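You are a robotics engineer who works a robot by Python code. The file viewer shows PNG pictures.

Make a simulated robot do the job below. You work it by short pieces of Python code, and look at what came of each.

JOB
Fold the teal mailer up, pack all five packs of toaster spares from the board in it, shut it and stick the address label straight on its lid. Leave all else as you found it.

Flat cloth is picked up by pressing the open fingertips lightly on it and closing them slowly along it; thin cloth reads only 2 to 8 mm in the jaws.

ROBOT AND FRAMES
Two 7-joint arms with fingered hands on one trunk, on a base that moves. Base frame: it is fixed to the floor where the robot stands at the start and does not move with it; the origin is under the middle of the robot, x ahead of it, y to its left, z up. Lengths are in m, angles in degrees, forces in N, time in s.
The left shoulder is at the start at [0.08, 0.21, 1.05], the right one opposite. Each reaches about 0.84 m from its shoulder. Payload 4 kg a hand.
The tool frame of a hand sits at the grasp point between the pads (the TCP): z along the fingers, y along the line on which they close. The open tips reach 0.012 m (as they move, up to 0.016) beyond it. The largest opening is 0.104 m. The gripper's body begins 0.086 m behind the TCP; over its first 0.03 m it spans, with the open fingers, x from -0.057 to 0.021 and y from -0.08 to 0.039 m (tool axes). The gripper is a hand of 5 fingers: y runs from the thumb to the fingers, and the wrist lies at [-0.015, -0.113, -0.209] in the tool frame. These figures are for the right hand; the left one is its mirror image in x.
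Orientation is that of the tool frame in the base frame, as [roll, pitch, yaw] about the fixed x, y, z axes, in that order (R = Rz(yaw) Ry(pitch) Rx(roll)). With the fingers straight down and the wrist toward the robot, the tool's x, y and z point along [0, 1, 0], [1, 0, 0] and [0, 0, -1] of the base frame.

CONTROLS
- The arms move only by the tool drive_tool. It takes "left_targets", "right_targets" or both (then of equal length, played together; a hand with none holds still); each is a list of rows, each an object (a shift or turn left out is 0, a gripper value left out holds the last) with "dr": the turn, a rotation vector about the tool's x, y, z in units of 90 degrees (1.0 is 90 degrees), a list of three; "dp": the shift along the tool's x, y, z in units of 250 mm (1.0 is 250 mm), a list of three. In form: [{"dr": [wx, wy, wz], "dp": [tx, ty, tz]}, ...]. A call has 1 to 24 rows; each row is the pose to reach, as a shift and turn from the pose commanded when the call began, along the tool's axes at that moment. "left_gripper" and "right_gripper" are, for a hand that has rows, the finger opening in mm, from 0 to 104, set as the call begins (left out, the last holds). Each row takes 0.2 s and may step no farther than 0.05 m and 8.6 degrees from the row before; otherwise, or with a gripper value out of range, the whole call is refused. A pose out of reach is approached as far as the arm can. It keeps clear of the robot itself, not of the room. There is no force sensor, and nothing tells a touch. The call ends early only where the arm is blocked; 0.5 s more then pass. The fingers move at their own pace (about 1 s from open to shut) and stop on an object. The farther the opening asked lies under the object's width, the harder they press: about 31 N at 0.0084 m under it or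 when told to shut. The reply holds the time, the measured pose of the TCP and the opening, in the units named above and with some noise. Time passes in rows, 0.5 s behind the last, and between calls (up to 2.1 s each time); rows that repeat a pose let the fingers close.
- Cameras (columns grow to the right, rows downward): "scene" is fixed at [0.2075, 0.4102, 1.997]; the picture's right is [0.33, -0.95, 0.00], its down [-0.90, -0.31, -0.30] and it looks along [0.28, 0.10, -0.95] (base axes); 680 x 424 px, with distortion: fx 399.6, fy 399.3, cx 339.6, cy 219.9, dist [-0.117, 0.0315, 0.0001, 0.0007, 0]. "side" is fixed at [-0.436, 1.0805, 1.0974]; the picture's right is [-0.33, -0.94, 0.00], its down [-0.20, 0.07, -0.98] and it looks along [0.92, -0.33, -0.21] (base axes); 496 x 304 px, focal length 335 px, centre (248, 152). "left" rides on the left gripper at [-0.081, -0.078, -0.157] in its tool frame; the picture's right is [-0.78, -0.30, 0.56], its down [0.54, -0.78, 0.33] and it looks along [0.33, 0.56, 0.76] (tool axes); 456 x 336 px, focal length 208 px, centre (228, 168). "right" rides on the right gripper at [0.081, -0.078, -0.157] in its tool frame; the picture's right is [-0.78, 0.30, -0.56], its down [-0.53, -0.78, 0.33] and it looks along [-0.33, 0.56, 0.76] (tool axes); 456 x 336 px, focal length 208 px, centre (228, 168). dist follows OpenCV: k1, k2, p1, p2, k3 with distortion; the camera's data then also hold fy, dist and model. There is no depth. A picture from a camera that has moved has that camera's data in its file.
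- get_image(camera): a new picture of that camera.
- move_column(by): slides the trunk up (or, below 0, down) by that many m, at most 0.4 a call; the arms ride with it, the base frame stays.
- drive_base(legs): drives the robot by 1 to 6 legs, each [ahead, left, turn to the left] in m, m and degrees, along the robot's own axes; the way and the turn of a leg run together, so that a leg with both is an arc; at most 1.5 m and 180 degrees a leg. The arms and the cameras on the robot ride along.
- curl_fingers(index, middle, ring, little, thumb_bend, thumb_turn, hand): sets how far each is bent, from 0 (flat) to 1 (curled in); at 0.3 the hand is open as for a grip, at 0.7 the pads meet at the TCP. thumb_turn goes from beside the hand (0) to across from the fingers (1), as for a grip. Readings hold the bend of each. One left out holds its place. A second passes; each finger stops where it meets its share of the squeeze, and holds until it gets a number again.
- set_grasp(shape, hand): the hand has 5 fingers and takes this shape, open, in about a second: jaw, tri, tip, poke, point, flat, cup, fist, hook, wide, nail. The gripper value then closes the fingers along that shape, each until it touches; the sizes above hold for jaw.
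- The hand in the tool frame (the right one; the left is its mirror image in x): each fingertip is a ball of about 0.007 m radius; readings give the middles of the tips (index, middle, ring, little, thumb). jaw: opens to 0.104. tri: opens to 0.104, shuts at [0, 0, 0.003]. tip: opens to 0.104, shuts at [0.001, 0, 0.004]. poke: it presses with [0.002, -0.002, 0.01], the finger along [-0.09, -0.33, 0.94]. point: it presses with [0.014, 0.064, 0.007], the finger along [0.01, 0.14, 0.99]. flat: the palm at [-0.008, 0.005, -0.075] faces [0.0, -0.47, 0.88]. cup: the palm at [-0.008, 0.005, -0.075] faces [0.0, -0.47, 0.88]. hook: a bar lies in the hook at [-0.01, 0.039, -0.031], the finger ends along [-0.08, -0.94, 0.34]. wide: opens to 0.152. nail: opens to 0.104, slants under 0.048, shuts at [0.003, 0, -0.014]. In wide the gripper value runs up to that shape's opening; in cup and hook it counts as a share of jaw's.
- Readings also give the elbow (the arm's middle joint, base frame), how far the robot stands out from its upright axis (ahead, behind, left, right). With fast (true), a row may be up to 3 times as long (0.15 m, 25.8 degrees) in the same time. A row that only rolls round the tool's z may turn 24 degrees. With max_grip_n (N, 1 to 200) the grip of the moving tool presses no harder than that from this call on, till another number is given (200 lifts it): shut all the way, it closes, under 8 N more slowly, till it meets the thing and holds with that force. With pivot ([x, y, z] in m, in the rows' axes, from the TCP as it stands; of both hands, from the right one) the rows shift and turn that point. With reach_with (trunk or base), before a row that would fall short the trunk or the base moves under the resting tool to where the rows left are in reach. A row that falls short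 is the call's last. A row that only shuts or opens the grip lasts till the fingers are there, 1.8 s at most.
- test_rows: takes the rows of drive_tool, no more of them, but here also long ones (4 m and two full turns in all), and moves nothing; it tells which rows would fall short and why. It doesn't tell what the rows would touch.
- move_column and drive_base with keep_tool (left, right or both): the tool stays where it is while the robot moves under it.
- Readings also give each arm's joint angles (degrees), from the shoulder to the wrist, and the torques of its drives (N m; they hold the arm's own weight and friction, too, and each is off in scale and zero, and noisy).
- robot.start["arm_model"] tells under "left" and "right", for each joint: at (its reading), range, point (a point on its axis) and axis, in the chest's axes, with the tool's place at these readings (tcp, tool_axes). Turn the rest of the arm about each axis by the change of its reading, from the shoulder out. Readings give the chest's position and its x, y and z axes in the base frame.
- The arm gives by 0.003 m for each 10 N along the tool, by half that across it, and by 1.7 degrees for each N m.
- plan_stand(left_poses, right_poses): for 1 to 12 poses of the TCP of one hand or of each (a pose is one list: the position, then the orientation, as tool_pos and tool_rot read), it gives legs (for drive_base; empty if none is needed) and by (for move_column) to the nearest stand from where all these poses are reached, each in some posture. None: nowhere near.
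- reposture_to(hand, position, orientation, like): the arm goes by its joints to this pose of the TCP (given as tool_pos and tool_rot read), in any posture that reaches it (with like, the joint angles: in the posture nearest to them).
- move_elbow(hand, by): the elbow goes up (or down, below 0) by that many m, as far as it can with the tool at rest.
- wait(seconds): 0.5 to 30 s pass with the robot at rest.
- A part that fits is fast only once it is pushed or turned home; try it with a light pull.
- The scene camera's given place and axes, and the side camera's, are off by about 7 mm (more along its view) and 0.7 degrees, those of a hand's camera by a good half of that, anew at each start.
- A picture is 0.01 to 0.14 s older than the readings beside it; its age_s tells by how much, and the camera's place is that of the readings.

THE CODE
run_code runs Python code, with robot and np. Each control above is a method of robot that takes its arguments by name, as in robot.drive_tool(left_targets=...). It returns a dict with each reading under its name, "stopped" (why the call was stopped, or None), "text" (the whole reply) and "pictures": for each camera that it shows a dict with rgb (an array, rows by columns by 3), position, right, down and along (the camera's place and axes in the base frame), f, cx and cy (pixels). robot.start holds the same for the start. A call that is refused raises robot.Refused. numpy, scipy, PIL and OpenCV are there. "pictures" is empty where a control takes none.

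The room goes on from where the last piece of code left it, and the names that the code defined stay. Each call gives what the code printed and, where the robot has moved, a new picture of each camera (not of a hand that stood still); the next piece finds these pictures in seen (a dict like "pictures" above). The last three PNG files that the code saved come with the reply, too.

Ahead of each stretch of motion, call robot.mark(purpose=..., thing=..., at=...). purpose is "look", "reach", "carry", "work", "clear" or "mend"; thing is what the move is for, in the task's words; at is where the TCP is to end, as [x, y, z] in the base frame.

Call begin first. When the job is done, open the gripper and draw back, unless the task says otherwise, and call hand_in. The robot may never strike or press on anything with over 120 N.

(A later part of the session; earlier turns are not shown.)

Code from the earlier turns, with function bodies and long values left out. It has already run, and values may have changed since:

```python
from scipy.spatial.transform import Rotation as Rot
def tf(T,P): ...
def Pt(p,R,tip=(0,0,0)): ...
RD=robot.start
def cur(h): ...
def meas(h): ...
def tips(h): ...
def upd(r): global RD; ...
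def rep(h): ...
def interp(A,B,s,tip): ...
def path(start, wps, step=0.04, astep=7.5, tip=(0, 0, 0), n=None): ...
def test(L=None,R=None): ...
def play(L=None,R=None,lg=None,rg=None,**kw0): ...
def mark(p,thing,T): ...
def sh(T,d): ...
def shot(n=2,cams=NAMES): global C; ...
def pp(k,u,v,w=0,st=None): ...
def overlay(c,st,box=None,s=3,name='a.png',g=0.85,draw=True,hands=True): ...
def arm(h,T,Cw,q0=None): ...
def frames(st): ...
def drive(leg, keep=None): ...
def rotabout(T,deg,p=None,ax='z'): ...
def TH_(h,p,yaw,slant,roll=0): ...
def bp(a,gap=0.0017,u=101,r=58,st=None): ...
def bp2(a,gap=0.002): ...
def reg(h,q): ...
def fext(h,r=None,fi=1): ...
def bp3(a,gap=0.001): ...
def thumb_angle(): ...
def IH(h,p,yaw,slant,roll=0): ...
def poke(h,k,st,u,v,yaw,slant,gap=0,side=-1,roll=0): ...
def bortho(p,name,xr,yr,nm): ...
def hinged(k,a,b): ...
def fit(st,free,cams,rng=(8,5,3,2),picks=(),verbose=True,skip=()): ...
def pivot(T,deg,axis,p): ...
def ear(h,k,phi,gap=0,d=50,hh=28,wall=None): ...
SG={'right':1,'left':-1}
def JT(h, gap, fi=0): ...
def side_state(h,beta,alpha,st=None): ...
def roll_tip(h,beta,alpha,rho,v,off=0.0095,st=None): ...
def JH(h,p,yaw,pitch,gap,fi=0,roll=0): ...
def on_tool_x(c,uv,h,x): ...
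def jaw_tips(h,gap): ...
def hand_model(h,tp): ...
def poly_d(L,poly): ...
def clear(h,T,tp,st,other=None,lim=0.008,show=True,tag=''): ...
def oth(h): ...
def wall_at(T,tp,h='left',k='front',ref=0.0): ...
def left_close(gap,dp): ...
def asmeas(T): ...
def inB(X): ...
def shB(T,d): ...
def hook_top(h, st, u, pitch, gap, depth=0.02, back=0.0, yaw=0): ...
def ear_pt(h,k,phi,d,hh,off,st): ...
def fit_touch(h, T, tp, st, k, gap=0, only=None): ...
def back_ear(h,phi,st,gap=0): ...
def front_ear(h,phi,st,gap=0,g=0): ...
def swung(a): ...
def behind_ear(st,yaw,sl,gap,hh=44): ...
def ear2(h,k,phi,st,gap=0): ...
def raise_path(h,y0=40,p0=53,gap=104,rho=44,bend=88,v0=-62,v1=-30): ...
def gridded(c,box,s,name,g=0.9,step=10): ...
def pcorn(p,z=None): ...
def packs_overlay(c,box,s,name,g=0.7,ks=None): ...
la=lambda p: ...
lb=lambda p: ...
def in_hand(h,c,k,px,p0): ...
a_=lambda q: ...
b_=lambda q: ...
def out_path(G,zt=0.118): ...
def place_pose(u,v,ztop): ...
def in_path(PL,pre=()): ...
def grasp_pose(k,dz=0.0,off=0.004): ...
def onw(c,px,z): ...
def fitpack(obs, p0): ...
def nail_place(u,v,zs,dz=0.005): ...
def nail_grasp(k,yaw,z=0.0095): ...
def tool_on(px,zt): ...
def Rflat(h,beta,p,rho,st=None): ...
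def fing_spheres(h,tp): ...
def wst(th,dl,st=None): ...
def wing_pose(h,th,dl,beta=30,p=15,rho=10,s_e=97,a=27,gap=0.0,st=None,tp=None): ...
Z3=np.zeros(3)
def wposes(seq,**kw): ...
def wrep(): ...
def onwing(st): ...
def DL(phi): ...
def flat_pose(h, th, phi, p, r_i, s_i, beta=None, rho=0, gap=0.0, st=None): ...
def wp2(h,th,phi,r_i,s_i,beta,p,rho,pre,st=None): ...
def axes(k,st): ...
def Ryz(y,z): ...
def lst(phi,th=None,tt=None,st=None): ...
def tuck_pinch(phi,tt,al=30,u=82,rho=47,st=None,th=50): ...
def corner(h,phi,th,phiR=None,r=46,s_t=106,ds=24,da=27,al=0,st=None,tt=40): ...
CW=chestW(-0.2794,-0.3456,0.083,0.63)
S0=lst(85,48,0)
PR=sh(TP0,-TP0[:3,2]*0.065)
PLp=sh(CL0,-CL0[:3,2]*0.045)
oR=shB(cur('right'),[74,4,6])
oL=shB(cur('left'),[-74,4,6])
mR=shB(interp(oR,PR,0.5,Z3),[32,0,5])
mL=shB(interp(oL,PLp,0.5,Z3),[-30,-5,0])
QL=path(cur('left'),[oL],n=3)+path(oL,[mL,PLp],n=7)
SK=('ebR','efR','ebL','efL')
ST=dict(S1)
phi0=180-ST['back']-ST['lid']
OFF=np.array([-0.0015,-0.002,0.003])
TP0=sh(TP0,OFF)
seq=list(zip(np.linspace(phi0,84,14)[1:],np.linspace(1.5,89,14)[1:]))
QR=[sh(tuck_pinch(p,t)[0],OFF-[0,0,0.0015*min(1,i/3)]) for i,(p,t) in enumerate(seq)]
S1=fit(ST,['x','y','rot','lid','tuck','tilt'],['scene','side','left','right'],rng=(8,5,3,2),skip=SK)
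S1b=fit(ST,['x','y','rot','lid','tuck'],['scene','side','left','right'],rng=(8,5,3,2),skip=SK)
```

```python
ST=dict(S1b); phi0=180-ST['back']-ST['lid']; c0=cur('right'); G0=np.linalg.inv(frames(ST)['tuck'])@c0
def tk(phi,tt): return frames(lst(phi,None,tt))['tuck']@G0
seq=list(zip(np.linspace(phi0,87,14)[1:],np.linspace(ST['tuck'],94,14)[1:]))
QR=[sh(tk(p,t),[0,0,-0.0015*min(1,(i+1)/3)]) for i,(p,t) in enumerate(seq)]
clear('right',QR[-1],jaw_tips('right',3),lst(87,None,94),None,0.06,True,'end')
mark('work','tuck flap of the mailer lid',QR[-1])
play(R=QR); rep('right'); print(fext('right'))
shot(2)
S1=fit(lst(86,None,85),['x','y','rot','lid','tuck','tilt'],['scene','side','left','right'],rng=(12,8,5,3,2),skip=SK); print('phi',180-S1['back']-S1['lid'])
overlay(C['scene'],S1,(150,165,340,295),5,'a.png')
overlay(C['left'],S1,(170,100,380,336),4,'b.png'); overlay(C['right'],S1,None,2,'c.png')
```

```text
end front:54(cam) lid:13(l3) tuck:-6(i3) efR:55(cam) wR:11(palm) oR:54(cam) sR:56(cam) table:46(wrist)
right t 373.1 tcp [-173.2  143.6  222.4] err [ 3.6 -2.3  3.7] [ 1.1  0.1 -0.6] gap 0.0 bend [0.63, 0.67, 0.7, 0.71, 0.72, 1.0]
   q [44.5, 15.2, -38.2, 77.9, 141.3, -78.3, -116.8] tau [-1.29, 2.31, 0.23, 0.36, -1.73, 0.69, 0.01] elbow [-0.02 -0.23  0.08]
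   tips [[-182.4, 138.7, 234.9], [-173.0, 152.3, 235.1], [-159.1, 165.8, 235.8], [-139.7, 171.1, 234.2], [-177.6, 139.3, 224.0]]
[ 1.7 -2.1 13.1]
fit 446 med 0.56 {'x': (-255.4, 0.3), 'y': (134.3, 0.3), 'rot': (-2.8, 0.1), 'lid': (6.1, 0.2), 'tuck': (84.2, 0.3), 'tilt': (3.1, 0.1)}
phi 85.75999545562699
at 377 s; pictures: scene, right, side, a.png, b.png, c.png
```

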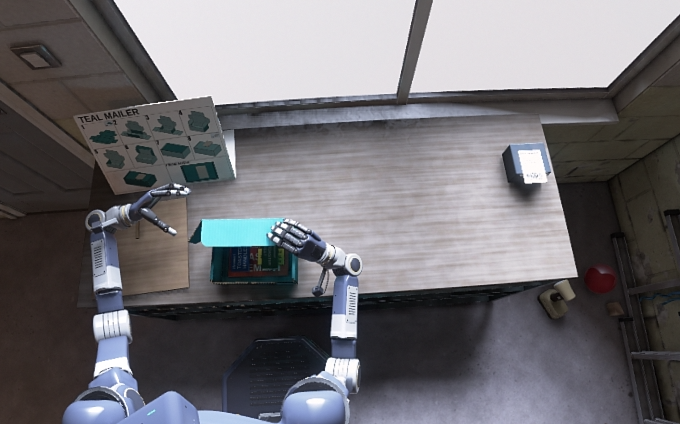

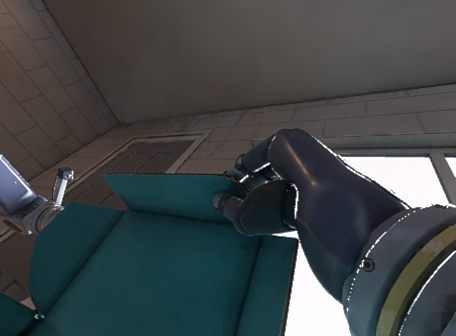

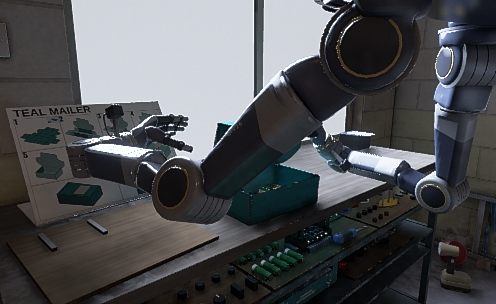

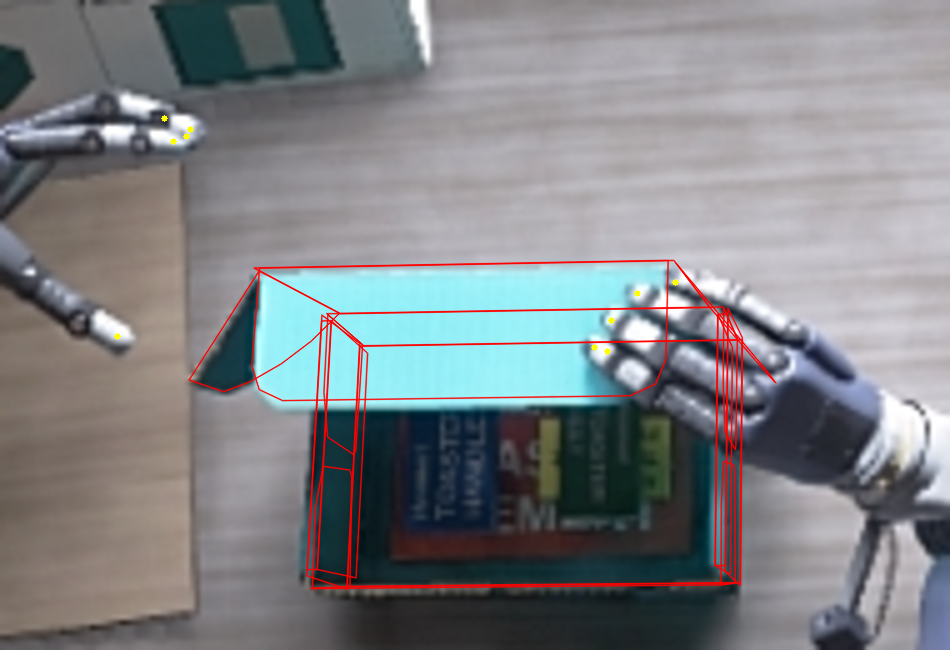

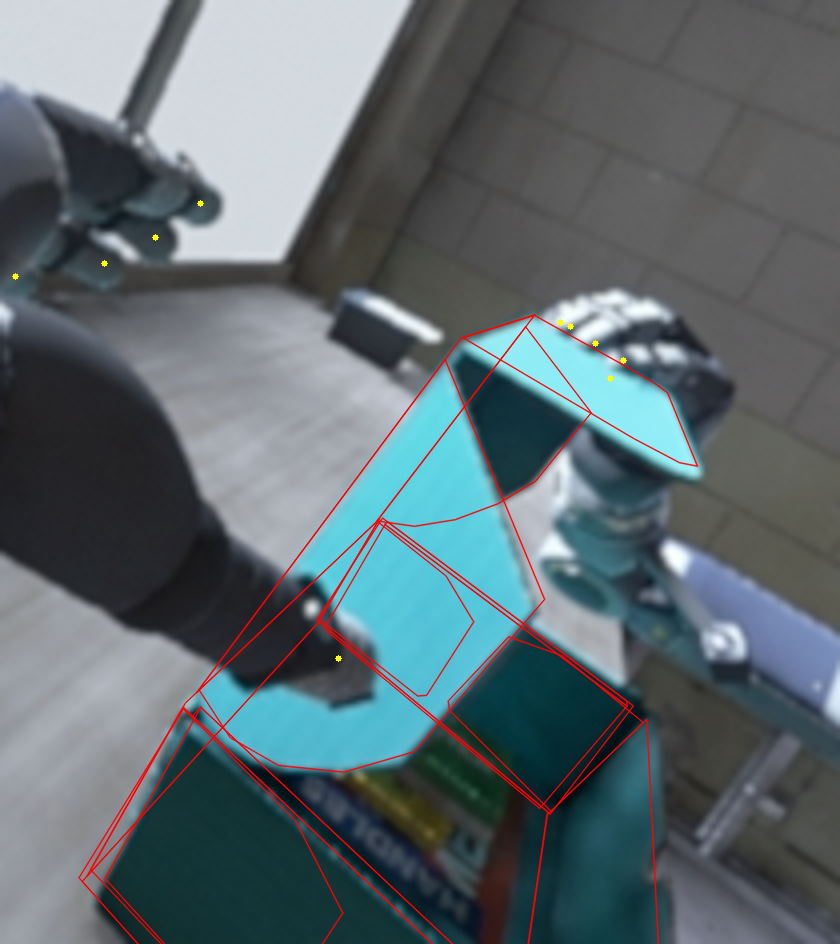

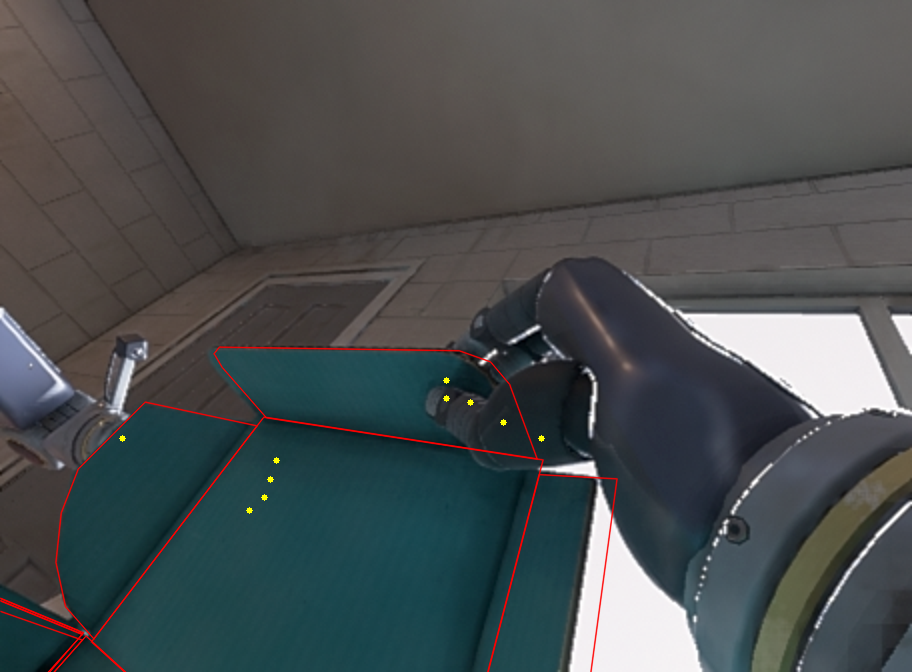

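```python
S0=lst(86,51,42)
c0=cur('right'); A=tk(87,72); A=sh(A,-A[:3,2]*0.018+[0,0,0.002]); Bq=tk(87,52); Bq=sh(Bq,-Bq[:3,2]*0.075)
CR0,_=corner('right',86,51); PRp=sh(CR0,-CR0[:3,2]*0.04)
M_=interp(Bq,PRp,0.5,Z3); M_=shB(M_,[38,-5,5])
QR=[sh(c0,[0,0,0.003])]+path(sh(c0,[0,0,0.003]),[(A,0.02),(Bq,0.025),(M_,0.03),(PRp,0.03)],astep=8)
print(len(QR))
for i,T in enumerate(QR):
    tt=max(42,85-7*i); clear('right',T,jaw_tips('right',40 if i>0 else 20),lst(86,51,tt),None,0.02,True,f'{i} {inB(T[:3,3])[0]}')
test(R=QR)
```

```text
13
0 [ 80.2  22.3 221.7] lid:16(l3) tuck:-2(i3) wR:11(palm)
1 [ 85.9  19.3 229.5] tuck:10(i3) wR:17(t1)
2 [ 91.5  16.3 237.2] tuck:11(i3)
3 [100.3  12.6 246.2] tuck:11(i3)
4 [119.8   6.4 259.1] tuck:16(i3)
5 [139.4   0.1 272. ] 
6 [156.4   6.3 269.3] 
7 [172.3  17.8 260.2] 
8 [188.2  29.3 251. ] 
9 [196.2  41.8 240.7] 
10 [189.4  56.2 228.6] 
11 [182.6  70.7 216.4] 
12 [175.8  85.2 204.2] 
every row is in reach
right fingertips at the last pose, as now bent (base frame): [[0.512, 0.629, 0.968], [0.517, 0.629, 0.952], [0.525, 0.628, 0.938], [0.539, 0.619, 0.926], [0.508, 0.618, 0.964]]
at 379 s; pictures: scene, side
```

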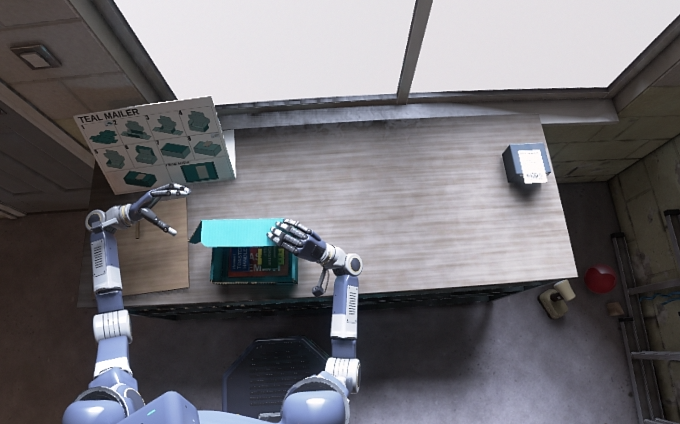

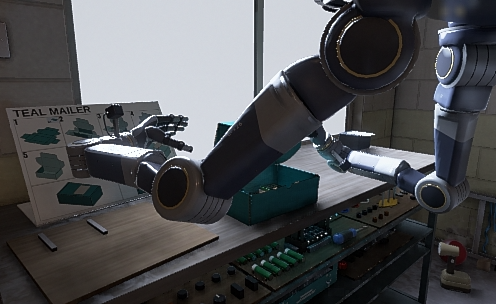

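```python
GAPC=54
for i,T in enumerate(QR[:4]+QR[-3:]): clear('right',T,jaw_tips('right',54),lst(86,51,max(42,85-7*i)),None,0.025,True,f'{i}')
mark('reach','lid corners and wings of the mailer',PRp)
Q=[sh(c0,[0,0,0.0015])]+QR
play(R=Q,rg=GAPC); rep('right')
shot(3)
S1=fit(lst(86,51,45),['x','y','rot','lid','tuck'],['scene','side','left','right'],rng=(12,8,5,3,2),skip=SK)
S1=fit(S1,['x','y','rot','lid','wL','wR','back','front','tuck'],['scene','side','left','right'],rng=(3,2),skip=SK); print('phi',180-S1['back']-S1['lid'])
overlay(C['scene'],S1,(150,165,340,295),5,'a.png')
overlay(C['left'],S1,(170,100,380,336),4,'b.png'); overlay(C['right'],S1,(76,100,286,336),4,'c.png')
```

```text
0 tuck:15(i3) wR:11(palm)
1 tuck:17(i3) wR:17(t1)
2 tuck:18(i3) wR:22(t1)
3 tuck:18(i3)
4 
5 
6 
right t 383.5 tcp [-79.2 205.8 202.5] err [-0.6  0.9 -1.7] [-0.2  0.2  0.5] gap 0.0548 bend [0.49, 0.49, 0.49, 0.49, 0.49, 1.0]
   q [42.5, 51.7, -40.8, 44.6, 126.9, -91.7, -28.2] tau [-0.15, 10.18, 2.89, 7.24, 1.06, -0.03, -0.1] elbow [ 0.09 -0.11  0.17]
   tips [[-96.0, 229.4, 221.4], [-94.4, 238.5, 207.3], [-92.1, 246.9, 192.5], [-82.6, 260.2, 181.9], [-67.9, 175.8, 186.9]]
fit 407 med 0.55 {'x': (-257.4, 0.3), 'y': (125.7, 0.2), 'rot': (-2.7, 0.1), 'lid': (3.7, 0.1), 'tuck': (44.9, 0.3)}
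fit 412 med 0.55 {'x': (-257.6, 0.3), 'y': (125.6, 0.2), 'rot': (-2.8, 0.1), 'lid': (2.6, 0.6), 'wL': (53.2, 0.6), 'wR': (54.2, 0.7), 'back': (88.6, 0.3), 'front': (83.9, 0.3), 'tuck': (46.0, 0.4)}
phi 88.79088167506221
at 389 s; pictures: scene, right, side, a.png, b.png, c.png
```

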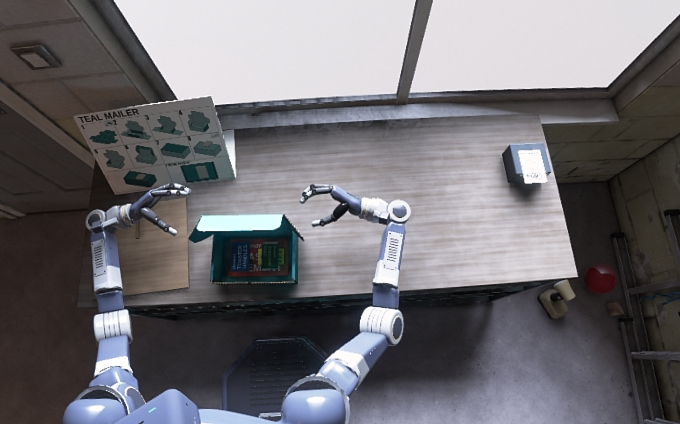

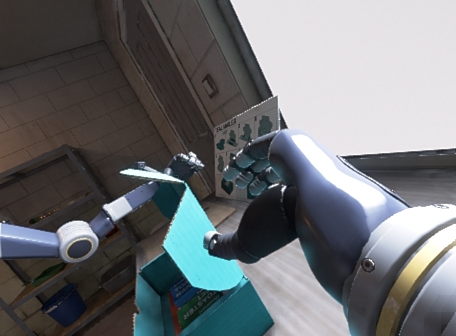

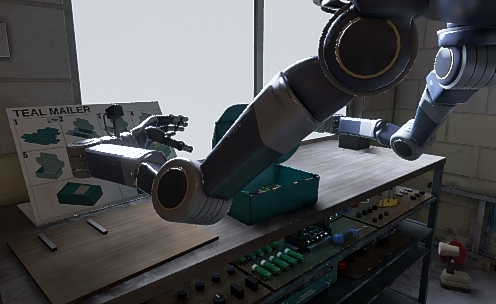

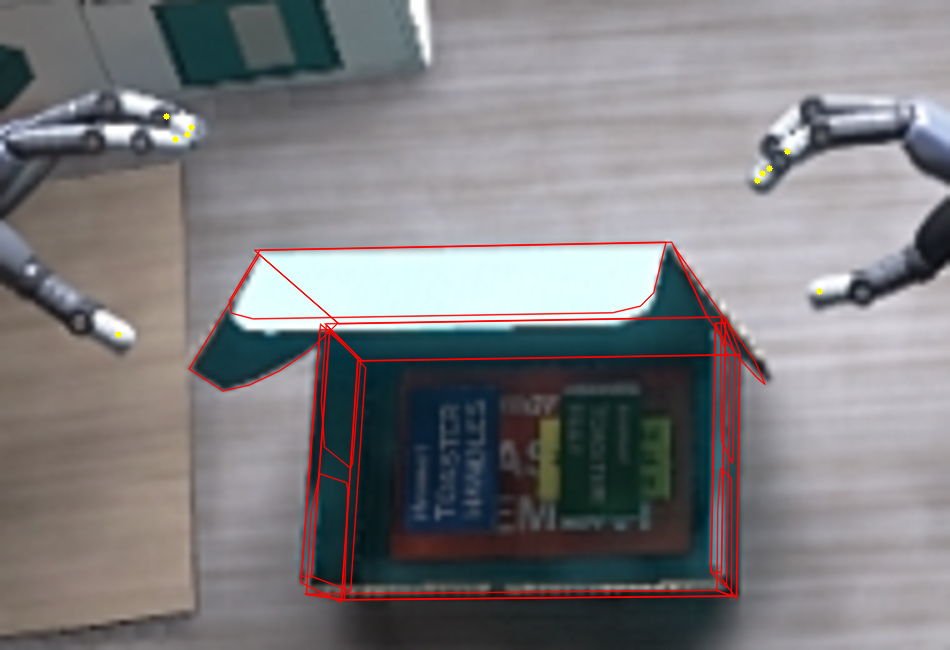

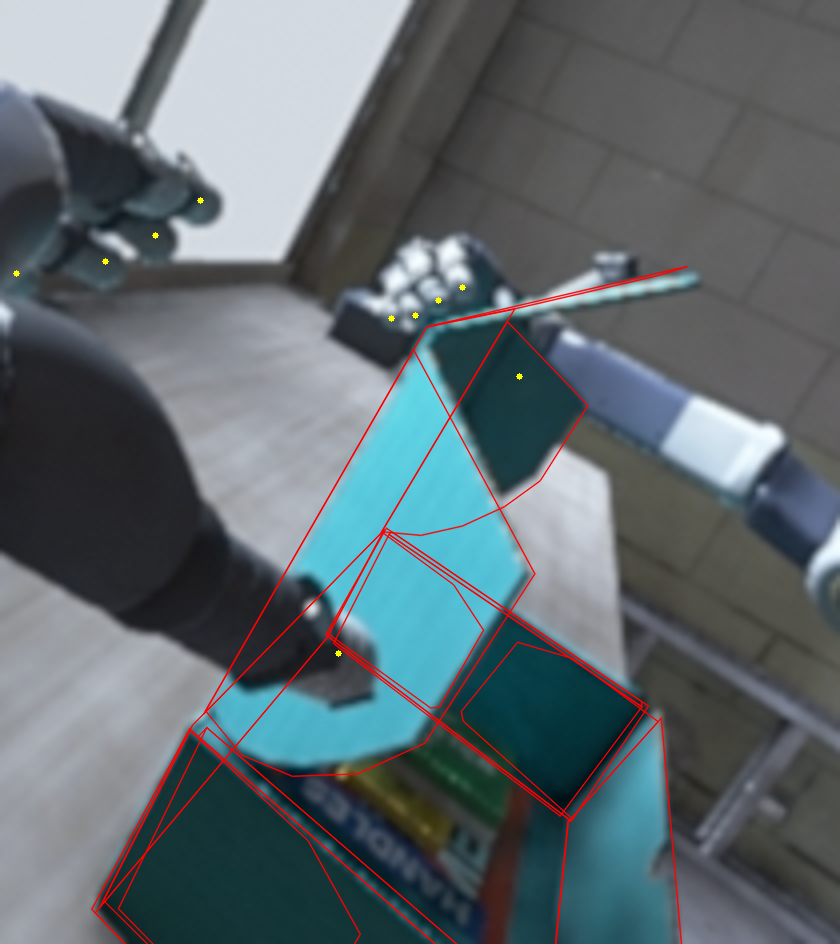

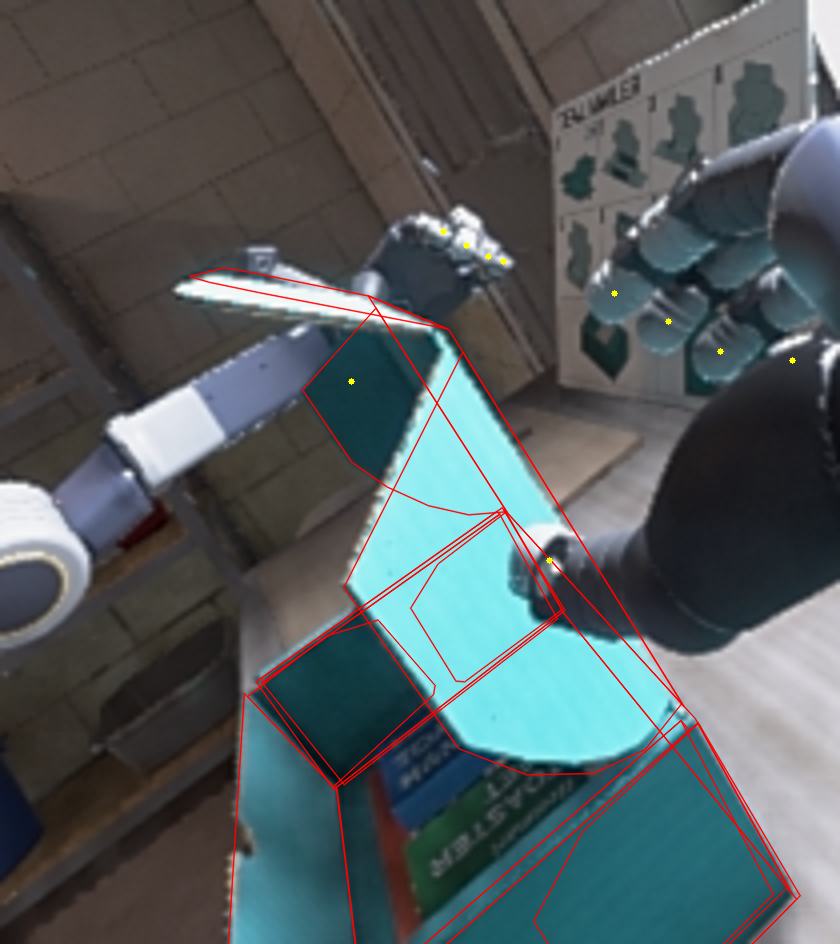

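```python
ST={**S1,'tuck':49}
ERR={'left':np.array([0,0.0018,-0.0016]),'right':np.array([-0.0006,0.0009,-0.0017])}
def cg(h,phi,th,s_t=108,pre=1.5,st=None,**kw):
    T,s=corner(h,phi,th,s_t=s_t,st=st,tt=49,**kw); return sh(shB(T,[-SG[h]*pre,0,0]),-ERR[h])
seq=[(88.5,53,111,0),(88,64,111,0.5),(87.5,75,111,1),(87,86,111,1.5),(86,96,111,1.5),(81,96,109.5,1.5),(75.5,96,108,1.5),(70,96,106.5,1.5),(64,96,105,1.5)]
QQ={}
for h in('left','right'):
    Q=[cg(h,*x) for x in seq]; QQ[h]=path(cur(h),[Q[0]],n=3)+Q[1:]
    for T in QQ[h][:3]: clear(h,T,jaw_tips(h,GAPC),ST,None,0.03,True,h)
    for T,x in list(zip(Q,seq))[2:]: clear(h,T,jaw_tips(h,GAPC),lst(x[0],x[1],49),None,0.012,True,f'{h} {x}')
mark('work','mailer lid, wings guided inside',QQ['left'][-1])
play(L=QQ['left'],R=QQ['right'],lg=GAPC,max_grip_n=200)
for h in QQ: rep(h); print(fext(h))
shot(2)
S1=fit(lst(66,95,49),['x','y','rot','lid'],['scene','side','left','right'],rng=(14,10,8,5,3,2),skip=SK); print('phi',180-S1['back']-S1['lid']); onwing(S1)
overlay(C['scene'],S1,(150,175,340,305),5,'a.png')
overlay(C['left'],S1,(170,100,380,336),4,'b.png'); overlay(C['right'],S1,(76,100,286,336),4,'c.png')
```

```text
left 
left lid:26(i3) tuck:29(i3) wL:15(t3)
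left lid:12(i3) tuck:15(i3) wL:-1(t3)
left (87.5, 75, 111, 1) lid:0(i3) tuck:4(i3) wL:-1(t3)
left (87, 86, 111, 1.5) lid:-3(i3) tuck:2(i3) wL:-1(t3)
left (86, 96, 111, 1.5) lid:-4(i3) tuck:1(i3) wL:-1(t3)
left (81, 96, 109.5, 1.5) lid:-4(i3) tuck:3(i3) wL:-1(t3)
left (75.5, 96, 108, 1.5) lid:-4(i3) tuck:4(i3) wL:-1(t3)
left (70, 96, 106.5, 1.5) lid:-4(i3) tuck:5(i3) wL:-1(t3)
left (64, 96, 105, 1.5) lid:-3(i3) tuck:7(i3) wL:-1(t3)
right wR:27(t3)
right lid:23(i3) tuck:26(i3) wR:14(t3)
right lid:13(i3) tuck:16(i3) wR:1(t3)
right (87.5, 75, 111, 1) lid:1(i3) tuck:5(i3) wR:-0(t3)
right (87, 86, 111, 1.5) lid:-2(i3) tuck:2(i3) wR:-0(t3)
right (86, 96, 111, 1.5) lid:-3(i3) tuck:2(i3) wR:-0(t3)
right (81, 96, 109.5, 1.5) lid:-3(i3) tuck:3(i3) wR:-0(t3)
right (75.5, 96, 108, 1.5) lid:-3(i3) tuck:4(i3) wR:-0(t3)
right (70, 96, 106.5, 1.5) lid:-3(i3) tuck:6(i3) wR:-0(t3)
right (64, 96, 105, 1.5) lid:-3(i3) tuck:7(i3) wR:-0(t3)
left t 392.7 tcp [-362.5  143.4  177.6] err [ 0.2  2.5 -1.1] [ 0.2 -0.1  0.3] gap 0.0486 bend [0.51, 0.51, 0.5, 0.5, 0.52, 1.0]
   q [34.0, 34.2, -34.0, 64.9, 118.1, -87.3, -45.6] tau [-0.64, 10.6, 1.43, 4.57, 1.23, -0.2, 0.09] elbow [-0.59 -0.15  0.11]
   tips [[-345.1, 156.3, 202.3], [-344.3, 169.4, 191.2], [-346.2, 183.4, 183.6], [-356.9, 200.4, 179.3], [-373.0, 124.7, 155.6]]
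[-1.2  0.2 -0.3]
right t 392.7 tcp [-148.6  131.1  174.6] err [ 2.2 -0.5 -4.2] [-0.1 -0.2  0.2] gap 0.0547 bend [0.48, 0.49, 0.49, 0.49, 0.5, 1.0]
   q [48.3, 32.5, -41.8, 69.7, 120.3, -87.4, -44.5] tau [-2.23, 6.47, 1.74, 6.73, 0.78, -0.17, -0.24] elbow [ 0.05 -0.18  0.11]
   tips [[-167.2, 148.0, 202.2], [-163.6, 159.8, 191.0], [-160.9, 173.2, 180.5], [-151.0, 189.3, 175.9], [-138.1, 109.1, 151.4]]
[5.1 0.6 0.3]
fit 408 med 0.71 {'x': (-256.3, 0.3), 'y': (122.5, 0.1), 'rot': (-2.5, 0.1), 'lid': (26.3, 0.1)}
phi 65.08087536795941
left r,s,w [[-6.0, 133.0, 22.0], [-14.0, 118.0, 23.0], [-23.0, 105.0, 22.0], [-37.0, 94.0, 11.0], [41.0, 105.0, -8.0]]
    lid:-2(i3) tuck:11(i3) wL:-3(t3)
right r,s,w [[-6.0, 133.0, 25.0], [-12.0, 118.0, 22.0], [-20.0, 103.0, 21.0], [-34.0, 92.0, 13.0], [47.0, 103.0, -11.0]]
    lid:-3(i3) tuck:11(i3) wR:0(t3)
at 393 s; pictures: scene, right, left, side, a.png, b.png, c.png
```

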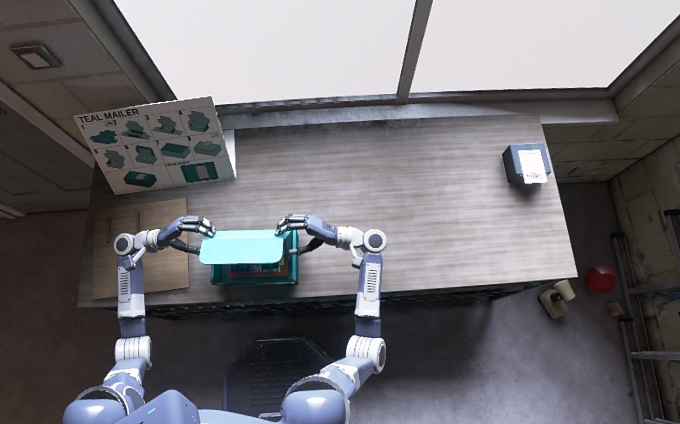

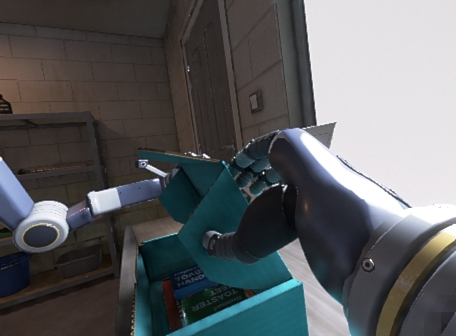

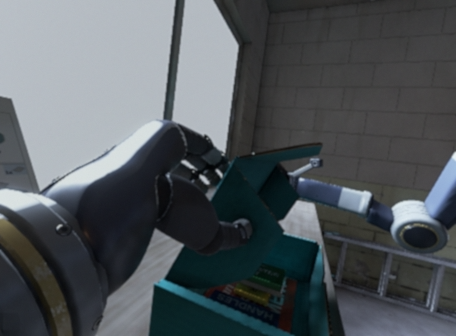

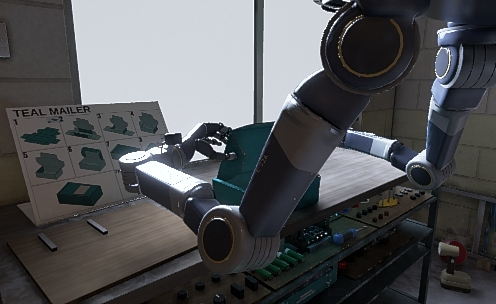

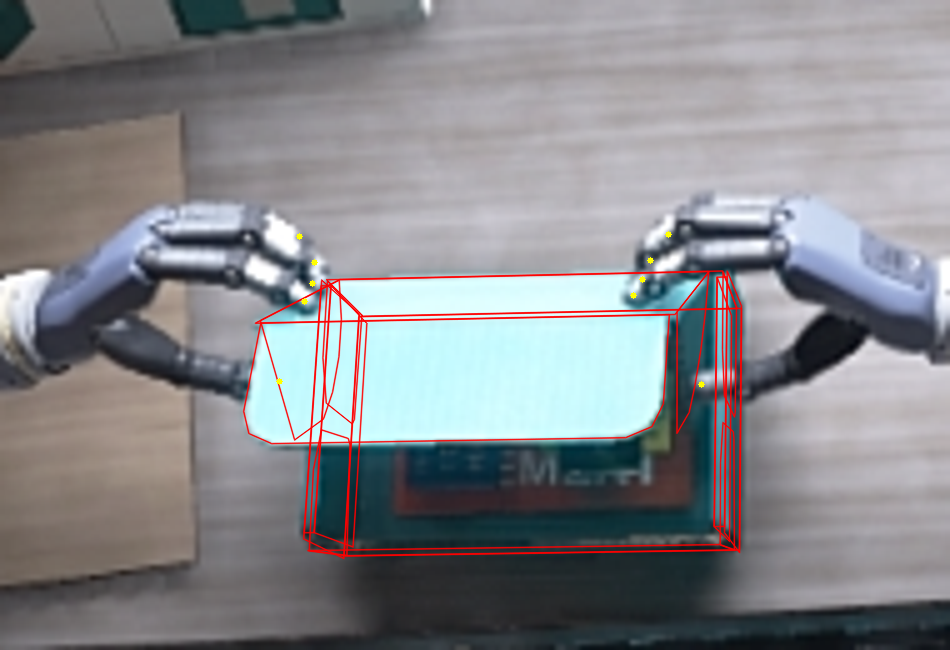

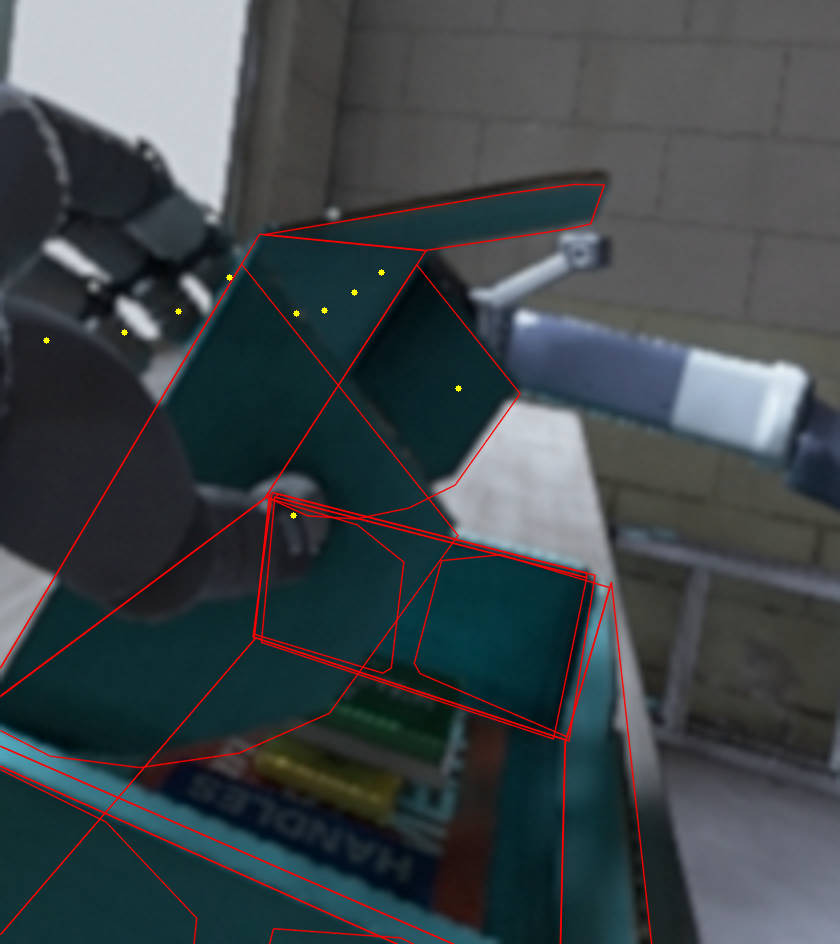

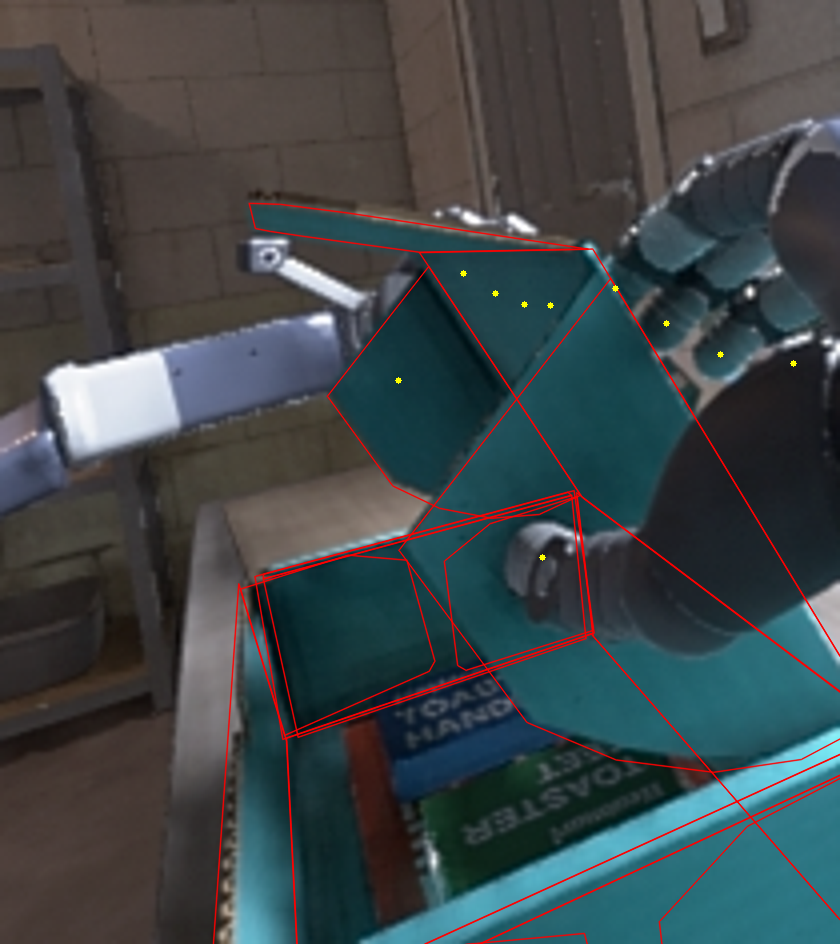

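```python
ST={**ST,'x':-256.5,'y':123.0,'rot':-2.6}
seq=[(58,96,105,1.5),(52,95.5,105,1.5),(46,95,105,1.5),(41,94.5,106,1.5),(36,94,107,1.5)]
QQ={h:[cg(h,*x) for x in seq] for h in('left','right')}
for h in QQ:
    print(np.round((QQ[h][0][:3,3]-cur(h)[:3,3])*1000,1))
    clear(h,QQ[h][-1],jaw_tips(h,GAPC),lst(36,94,49),None,0.03,True,h)
mark('work','mailer lid, wings guided inside',QQ['left'][-1])
play(L=QQ['left'],R=QQ['right'])
for h in QQ: rep(h); print(fext(h))
shot(3)
S1=fit(lst(37,94,49),['x','y','rot','lid'],['scene','side','left','right'],rng=(10,8,5,3,2),skip=SK)
S1=fit(S1,['x','y','rot','lid','back','front','tuck'],['scene','side','left','right'],rng=(3,2),skip=SK); print('phi',180-S1['back']-S1['lid']); onwing(S1)
overlay(C['scene'],S1,(150,175,340,305),5,'a.png')
overlay(C['left'],S1,(170,100,380,336),4,'b.png'); overlay(C['right'],S1,(76,100,286,336),4,'c.png')
```

```text
[  0.6 -12.9  -7.5]
left lid:-2(i3) tuck:5(i3) efL:18(t3) wL:-1(t3) oL:16(t3) sL:16(t3) iL:18(t3)
[  0.7 -12.3  -7.5]
right lid:-2(i3) tuck:6(i3) efR:18(t3) wR:-0(t3) oR:17(t3) sR:17(t3) iR:18(t3)
left t 394.5 tcp [-363.2   98.8  135. ] err [ 1.8  0.9 -2.2] [ 0.  -0.1  0.2] gap 0.0449 bend [0.52, 0.54, 0.58, 0.58, 0.53, 1.0]
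   q [35.8, 26.2, -31.6, 67.6, 116.0, -96.6, -75.6] tau [-0.27, 8.8, 0.48, 4.44, 0.96, -0.25, 0.14] elbow [-0.57 -0.18  0.09]
   tips [[-348.4, 97.4, 161.9], [-347.3, 114.0, 156.8], [-352.6, 128.4, 150.1], [-361.7, 146.7, 153.9], [-373.2, 92.5, 106.6]]
[-0.6  0.5  1. ]
right t 394.5 tcp [-147.9   87.5  133.8] err [ 2.1 -1.5 -3.5] [-0.2  0.1  0.1] gap 0.0542 bend [0.49, 0.49, 0.49, 0.49, 0.49, 1.0]
   q [51.8, 24.9, -40.9, 71.0, 118.8, -97.8, -75.2] tau [-1.58, 5.55, 1.63, 8.39, 1.15, 0.12, -0.08] elbow [ 0.02 -0.21  0.09]
   tips [[-165.0, 89.2, 163.2], [-163.3, 105.2, 161.5], [-160.5, 122.0, 158.5], [-150.6, 138.4, 162.1], [-135.8, 79.1, 101.1]]
[ 5.6 -0.  -2.6]
fit 480 med 0.66 {'x': (-254.2, 0.4), 'y': (119.2, 0.1), 'rot': (-2.5, 0.1), 'lid': (55.6, 0.1)}
fit 490 med 0.66 {'x': (-254.2, 0.3), 'y': (118.6, 0.1), 'rot': (-2.5, 0.1), 'lid': (53.4, 0.3), 'back': (89.1, 0.2), 'front': (85.2, 0.1), 'tuck': (55.9, 0.8)}
phi 37.519339952695574
left r,s,w [[-2.0, 133.0, 19.0], [-8.0, 117.0, 20.0], [-12.0, 101.0, 14.0], [-27.0, 89.0, 5.0], [43.0, 104.0, -9.0]]
    lid:-7(i3) tuck:9(i3) wL:-2(t3)
right r,s,w [[-3.0, 134.0, 22.0], [-12.0, 120.0, 21.0], [-19.0, 105.0, 20.0], [-33.0, 94.0, 12.0], [49.0, 103.0, -12.0]]
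    lid:-6(i3) tuck:8(i3) wR:1(t3)
at 394 s; pictures: scene, right, left, side, a.png, b.png, c.png
```

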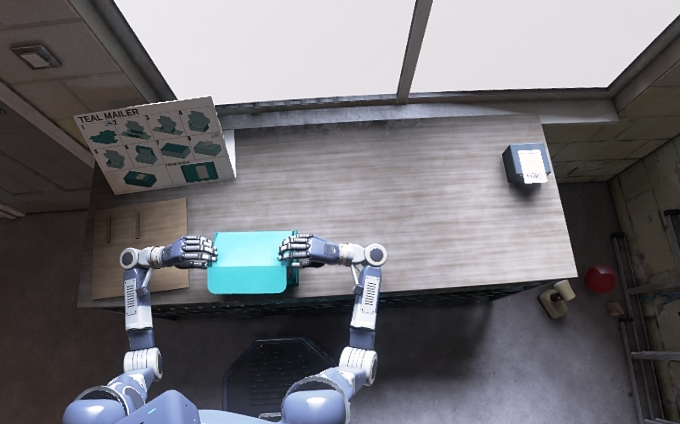

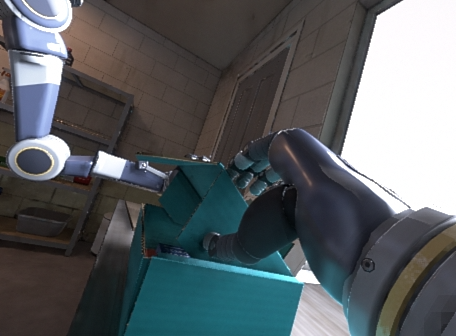

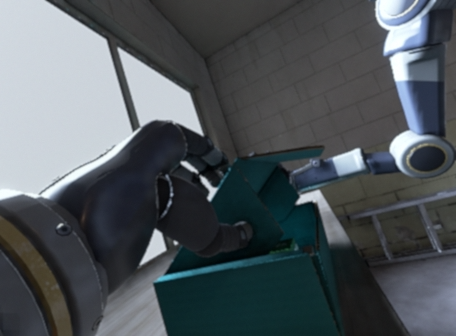

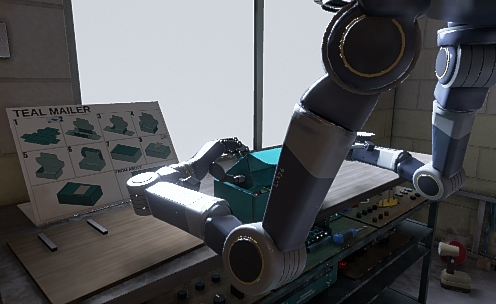

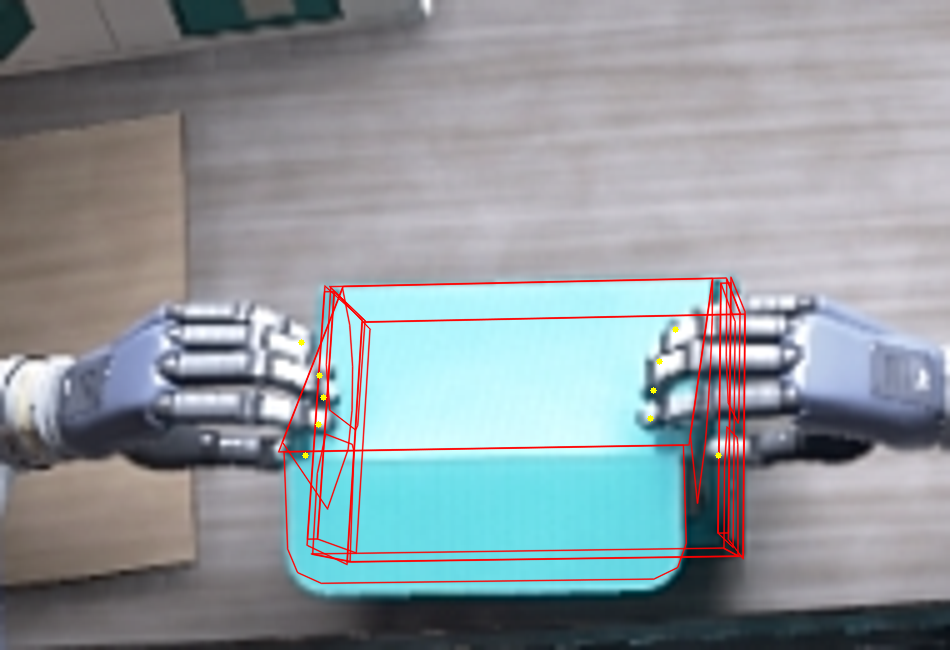

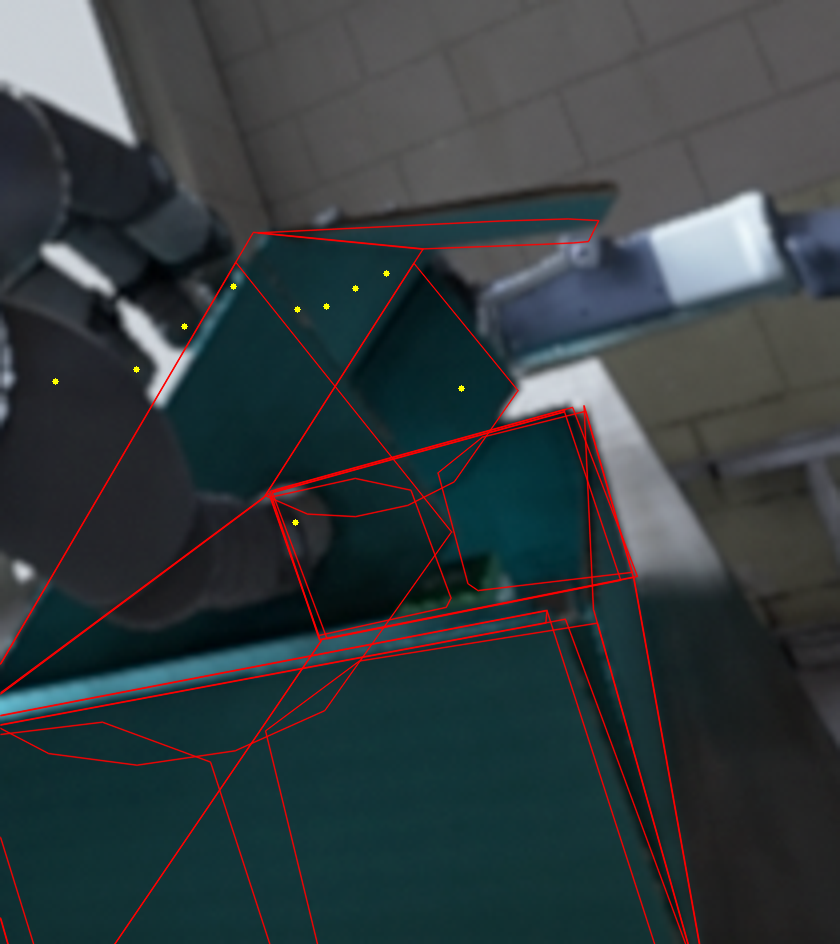

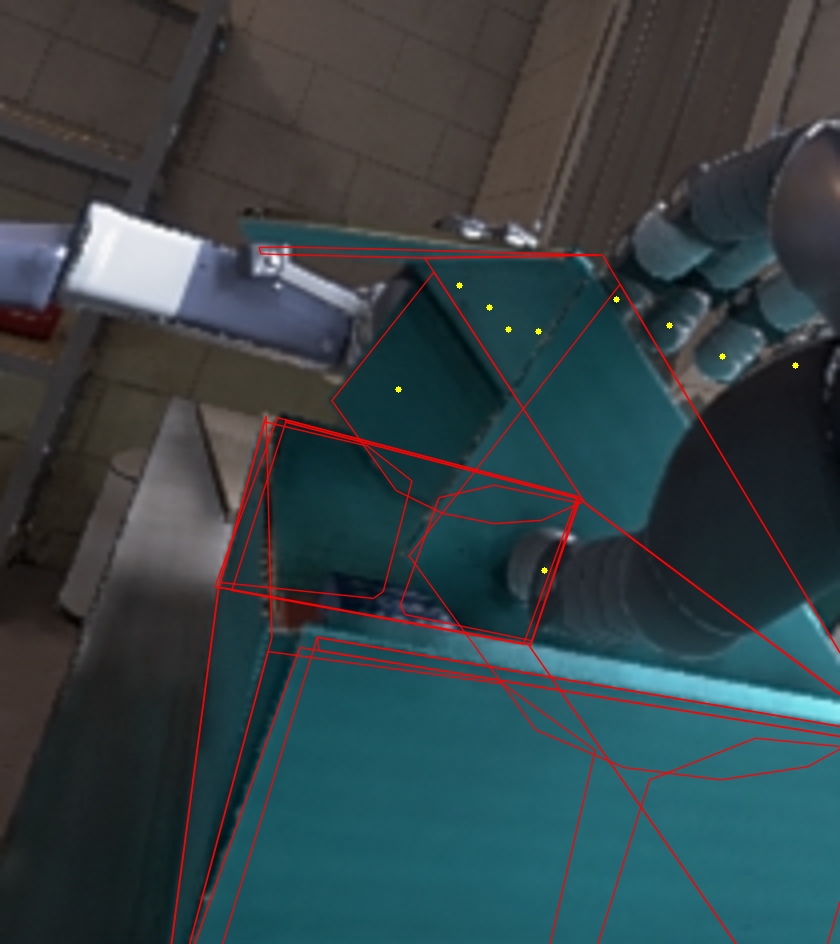

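```python
ST={**S1,'y':117.5,'back':88.8,'front':85,'tuck':48.5,'wL':92,'wR':92}; ST['lid']=180-ST['back']-36
S2=fit(ST,['x','y','rot','lid','tuck'],['scene','right','left'],rng=(2,2),skip=SK+('wL','wR')); print('phi',180-S2['back']-S2['lid'])
GT=84; JRt=jaw_tips('right',GT)
def Rtk(p,t,yaw=0):
    Rz=Rot.from_euler('z',ST['rot']+yaw,degrees=True).as_matrix(); p,t=np.radians([p,t])
    y=np.array([0,np.cos(p),np.sin(p)]); z0=np.array([0,np.sin(p),-np.cos(p)]); return Rz@Ryz(y,np.cos(t)*z0-np.sin(t)*np.array([1,0,0.]))
def tuck_push(phi,tt,rho=52,u=-15,p=25,t=45,yaw=15,gap=0,st=None):
    s=lst(phi,92,tt,st); return Pt(pp('tuck',u,305+rho,-(10+gap),s),Rtk(p,t,yaw),JRt[4]+[0,0,0.001]),s
for p,t,yaw in((25,45,15),(20,35,35),(30,55,10),(15,30,45)):
    print('==',p,t,yaw); qq=np.array(RD['right_joint angles'])
    for phi,tt in((36,45),(36,104),(23,104)):
        T,s=tuck_push(phi,tt,p=p,t=t,yaw=yaw); 
        TL=frames(s)['lid']@np.linalg.inv(frames(ST)['lid'])@meas('left')
        clear('right',T,JRt,s,('left',TL,oth('right')[2]),0.02,True,f'{phi} {tt}'); qq=arm('right',T,CW,qq)
overlay(C['scene'],S2,(150,175,340,305),5,'a.png'); overlay(C['right'],S2,(76,100,286,336),4,'c.png')
```

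```text
fit 367 med 0.52 {'x': (-253.6, 0.3), 'y': (118.7, 0.1), 'rot': (-2.5, 0.1), 'lid': (56.4, 0.2), 'tuck': (44.0, 0.8)}
phi 34.76910656088308
== 25 45 15
36 45 tuck:0(t3)
right [ 49.  -0. -55. 127.  46. -65.   5.] 0.0 elbow [-0.07 -0.29  0.07] wrist [-0.09 -0.06  0.27]
36 104 lid:-6(palm) tuck:-6(palm) wR:16(palm)
right [ 50.  -3. -53. 117.  50. -60.  -6.] 0.0 elbow [-0.08 -0.3   0.07] wrist [-0.09 -0.03  0.22]
23 104 front:1(t3) lid:-10(palm) tuck:-10(palm) wR:8(palm)
right [ 49. -10. -48. 114.  53. -60. -18.] 0.0 elbow [-0.11 -0.32  0.08] wrist [-0.09 -0.04  0.19]
== 20 35 35
36 45 tuck:0(t3) hand:8(i3/i2(+15))
right [ 50.  32. -68. 119.  61. -64.  15.] 0.0 elbow [ 0.06 -0.18  0.11] wrist [-0.1 -0.   0.3]
36 104 lid:7(m3) tuck:2(t3) hand:-8(i3/m3(+15))
right [ 49.  24. -65. 110.  61. -63.   2.] 0.0 elbow [ 0.03 -0.2   0.09] wrist [-0.1   0.02  0.26]
23 104 front:0(t3) lid:-8(r3) tuck:-2(t1) hand:-1(i3/r3(+15))
right [ 49.  14. -62. 108.  58. -65.  -9.] 0.0 elbow [-0.01 -0.24  0.08] wrist [-0.1   0.01  0.22]
== 30 55 10
36 45 tuck:1(t3)
right [ 50. -11. -47. 124.  59. -63. -11.] 0.0 elbow [-0.11 -0.32  0.08] wrist [-0.08 -0.06  0.23]
36 104 lid:-15(palm) tuck:-12(palm) wR:6(palm)
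right [ 51. -10. -47. 114.  65. -59. -21.] 0.0 elbow [-0.11 -0.32  0.08] wrist [-0.08 -0.04  0.19]
23 104 front:1(t3) lid:-15(palm) tuck:-15(palm) wR:2(palm)
right [ 50. -15. -42. 110.  68. -60. -31.] 0.0 elbow [-0.13 -0.33  0.09] wrist [-0.08 -0.05  0.15]
== 15 30 45
36 45 lid:19(m3) tuck:0(t3) hand:-6(m3/i2(+15))
right [ 45.  47. -71. 113.  71. -63.  16.] 0.0 elbow [ 0.1  -0.12  0.16] wrist [-0.11  0.02  0.32]
36 104 lid:-4(i3) tuck:2(t3) wL:19(i3) hand:-21(i2/m3(+15))
right [ 44.  39. -69. 106.  69. -63.   4.] 0.0 elbow [ 0.07 -0.15  0.13] wrist [-0.11  0.05  0.28]
23 104 front:0(t3) lid:-8(r3) tuck:-5(t1) wL:18(i3) hand:-14(i2/r3(+15))
right [ 46.  29. -68. 104.  65. -65.  -4.] 0.0 elbow [ 0.04 -0.18  0.11] wrist [-0.11  0.04  0.24]
at 394 s; pictures: a.png, c.png
```

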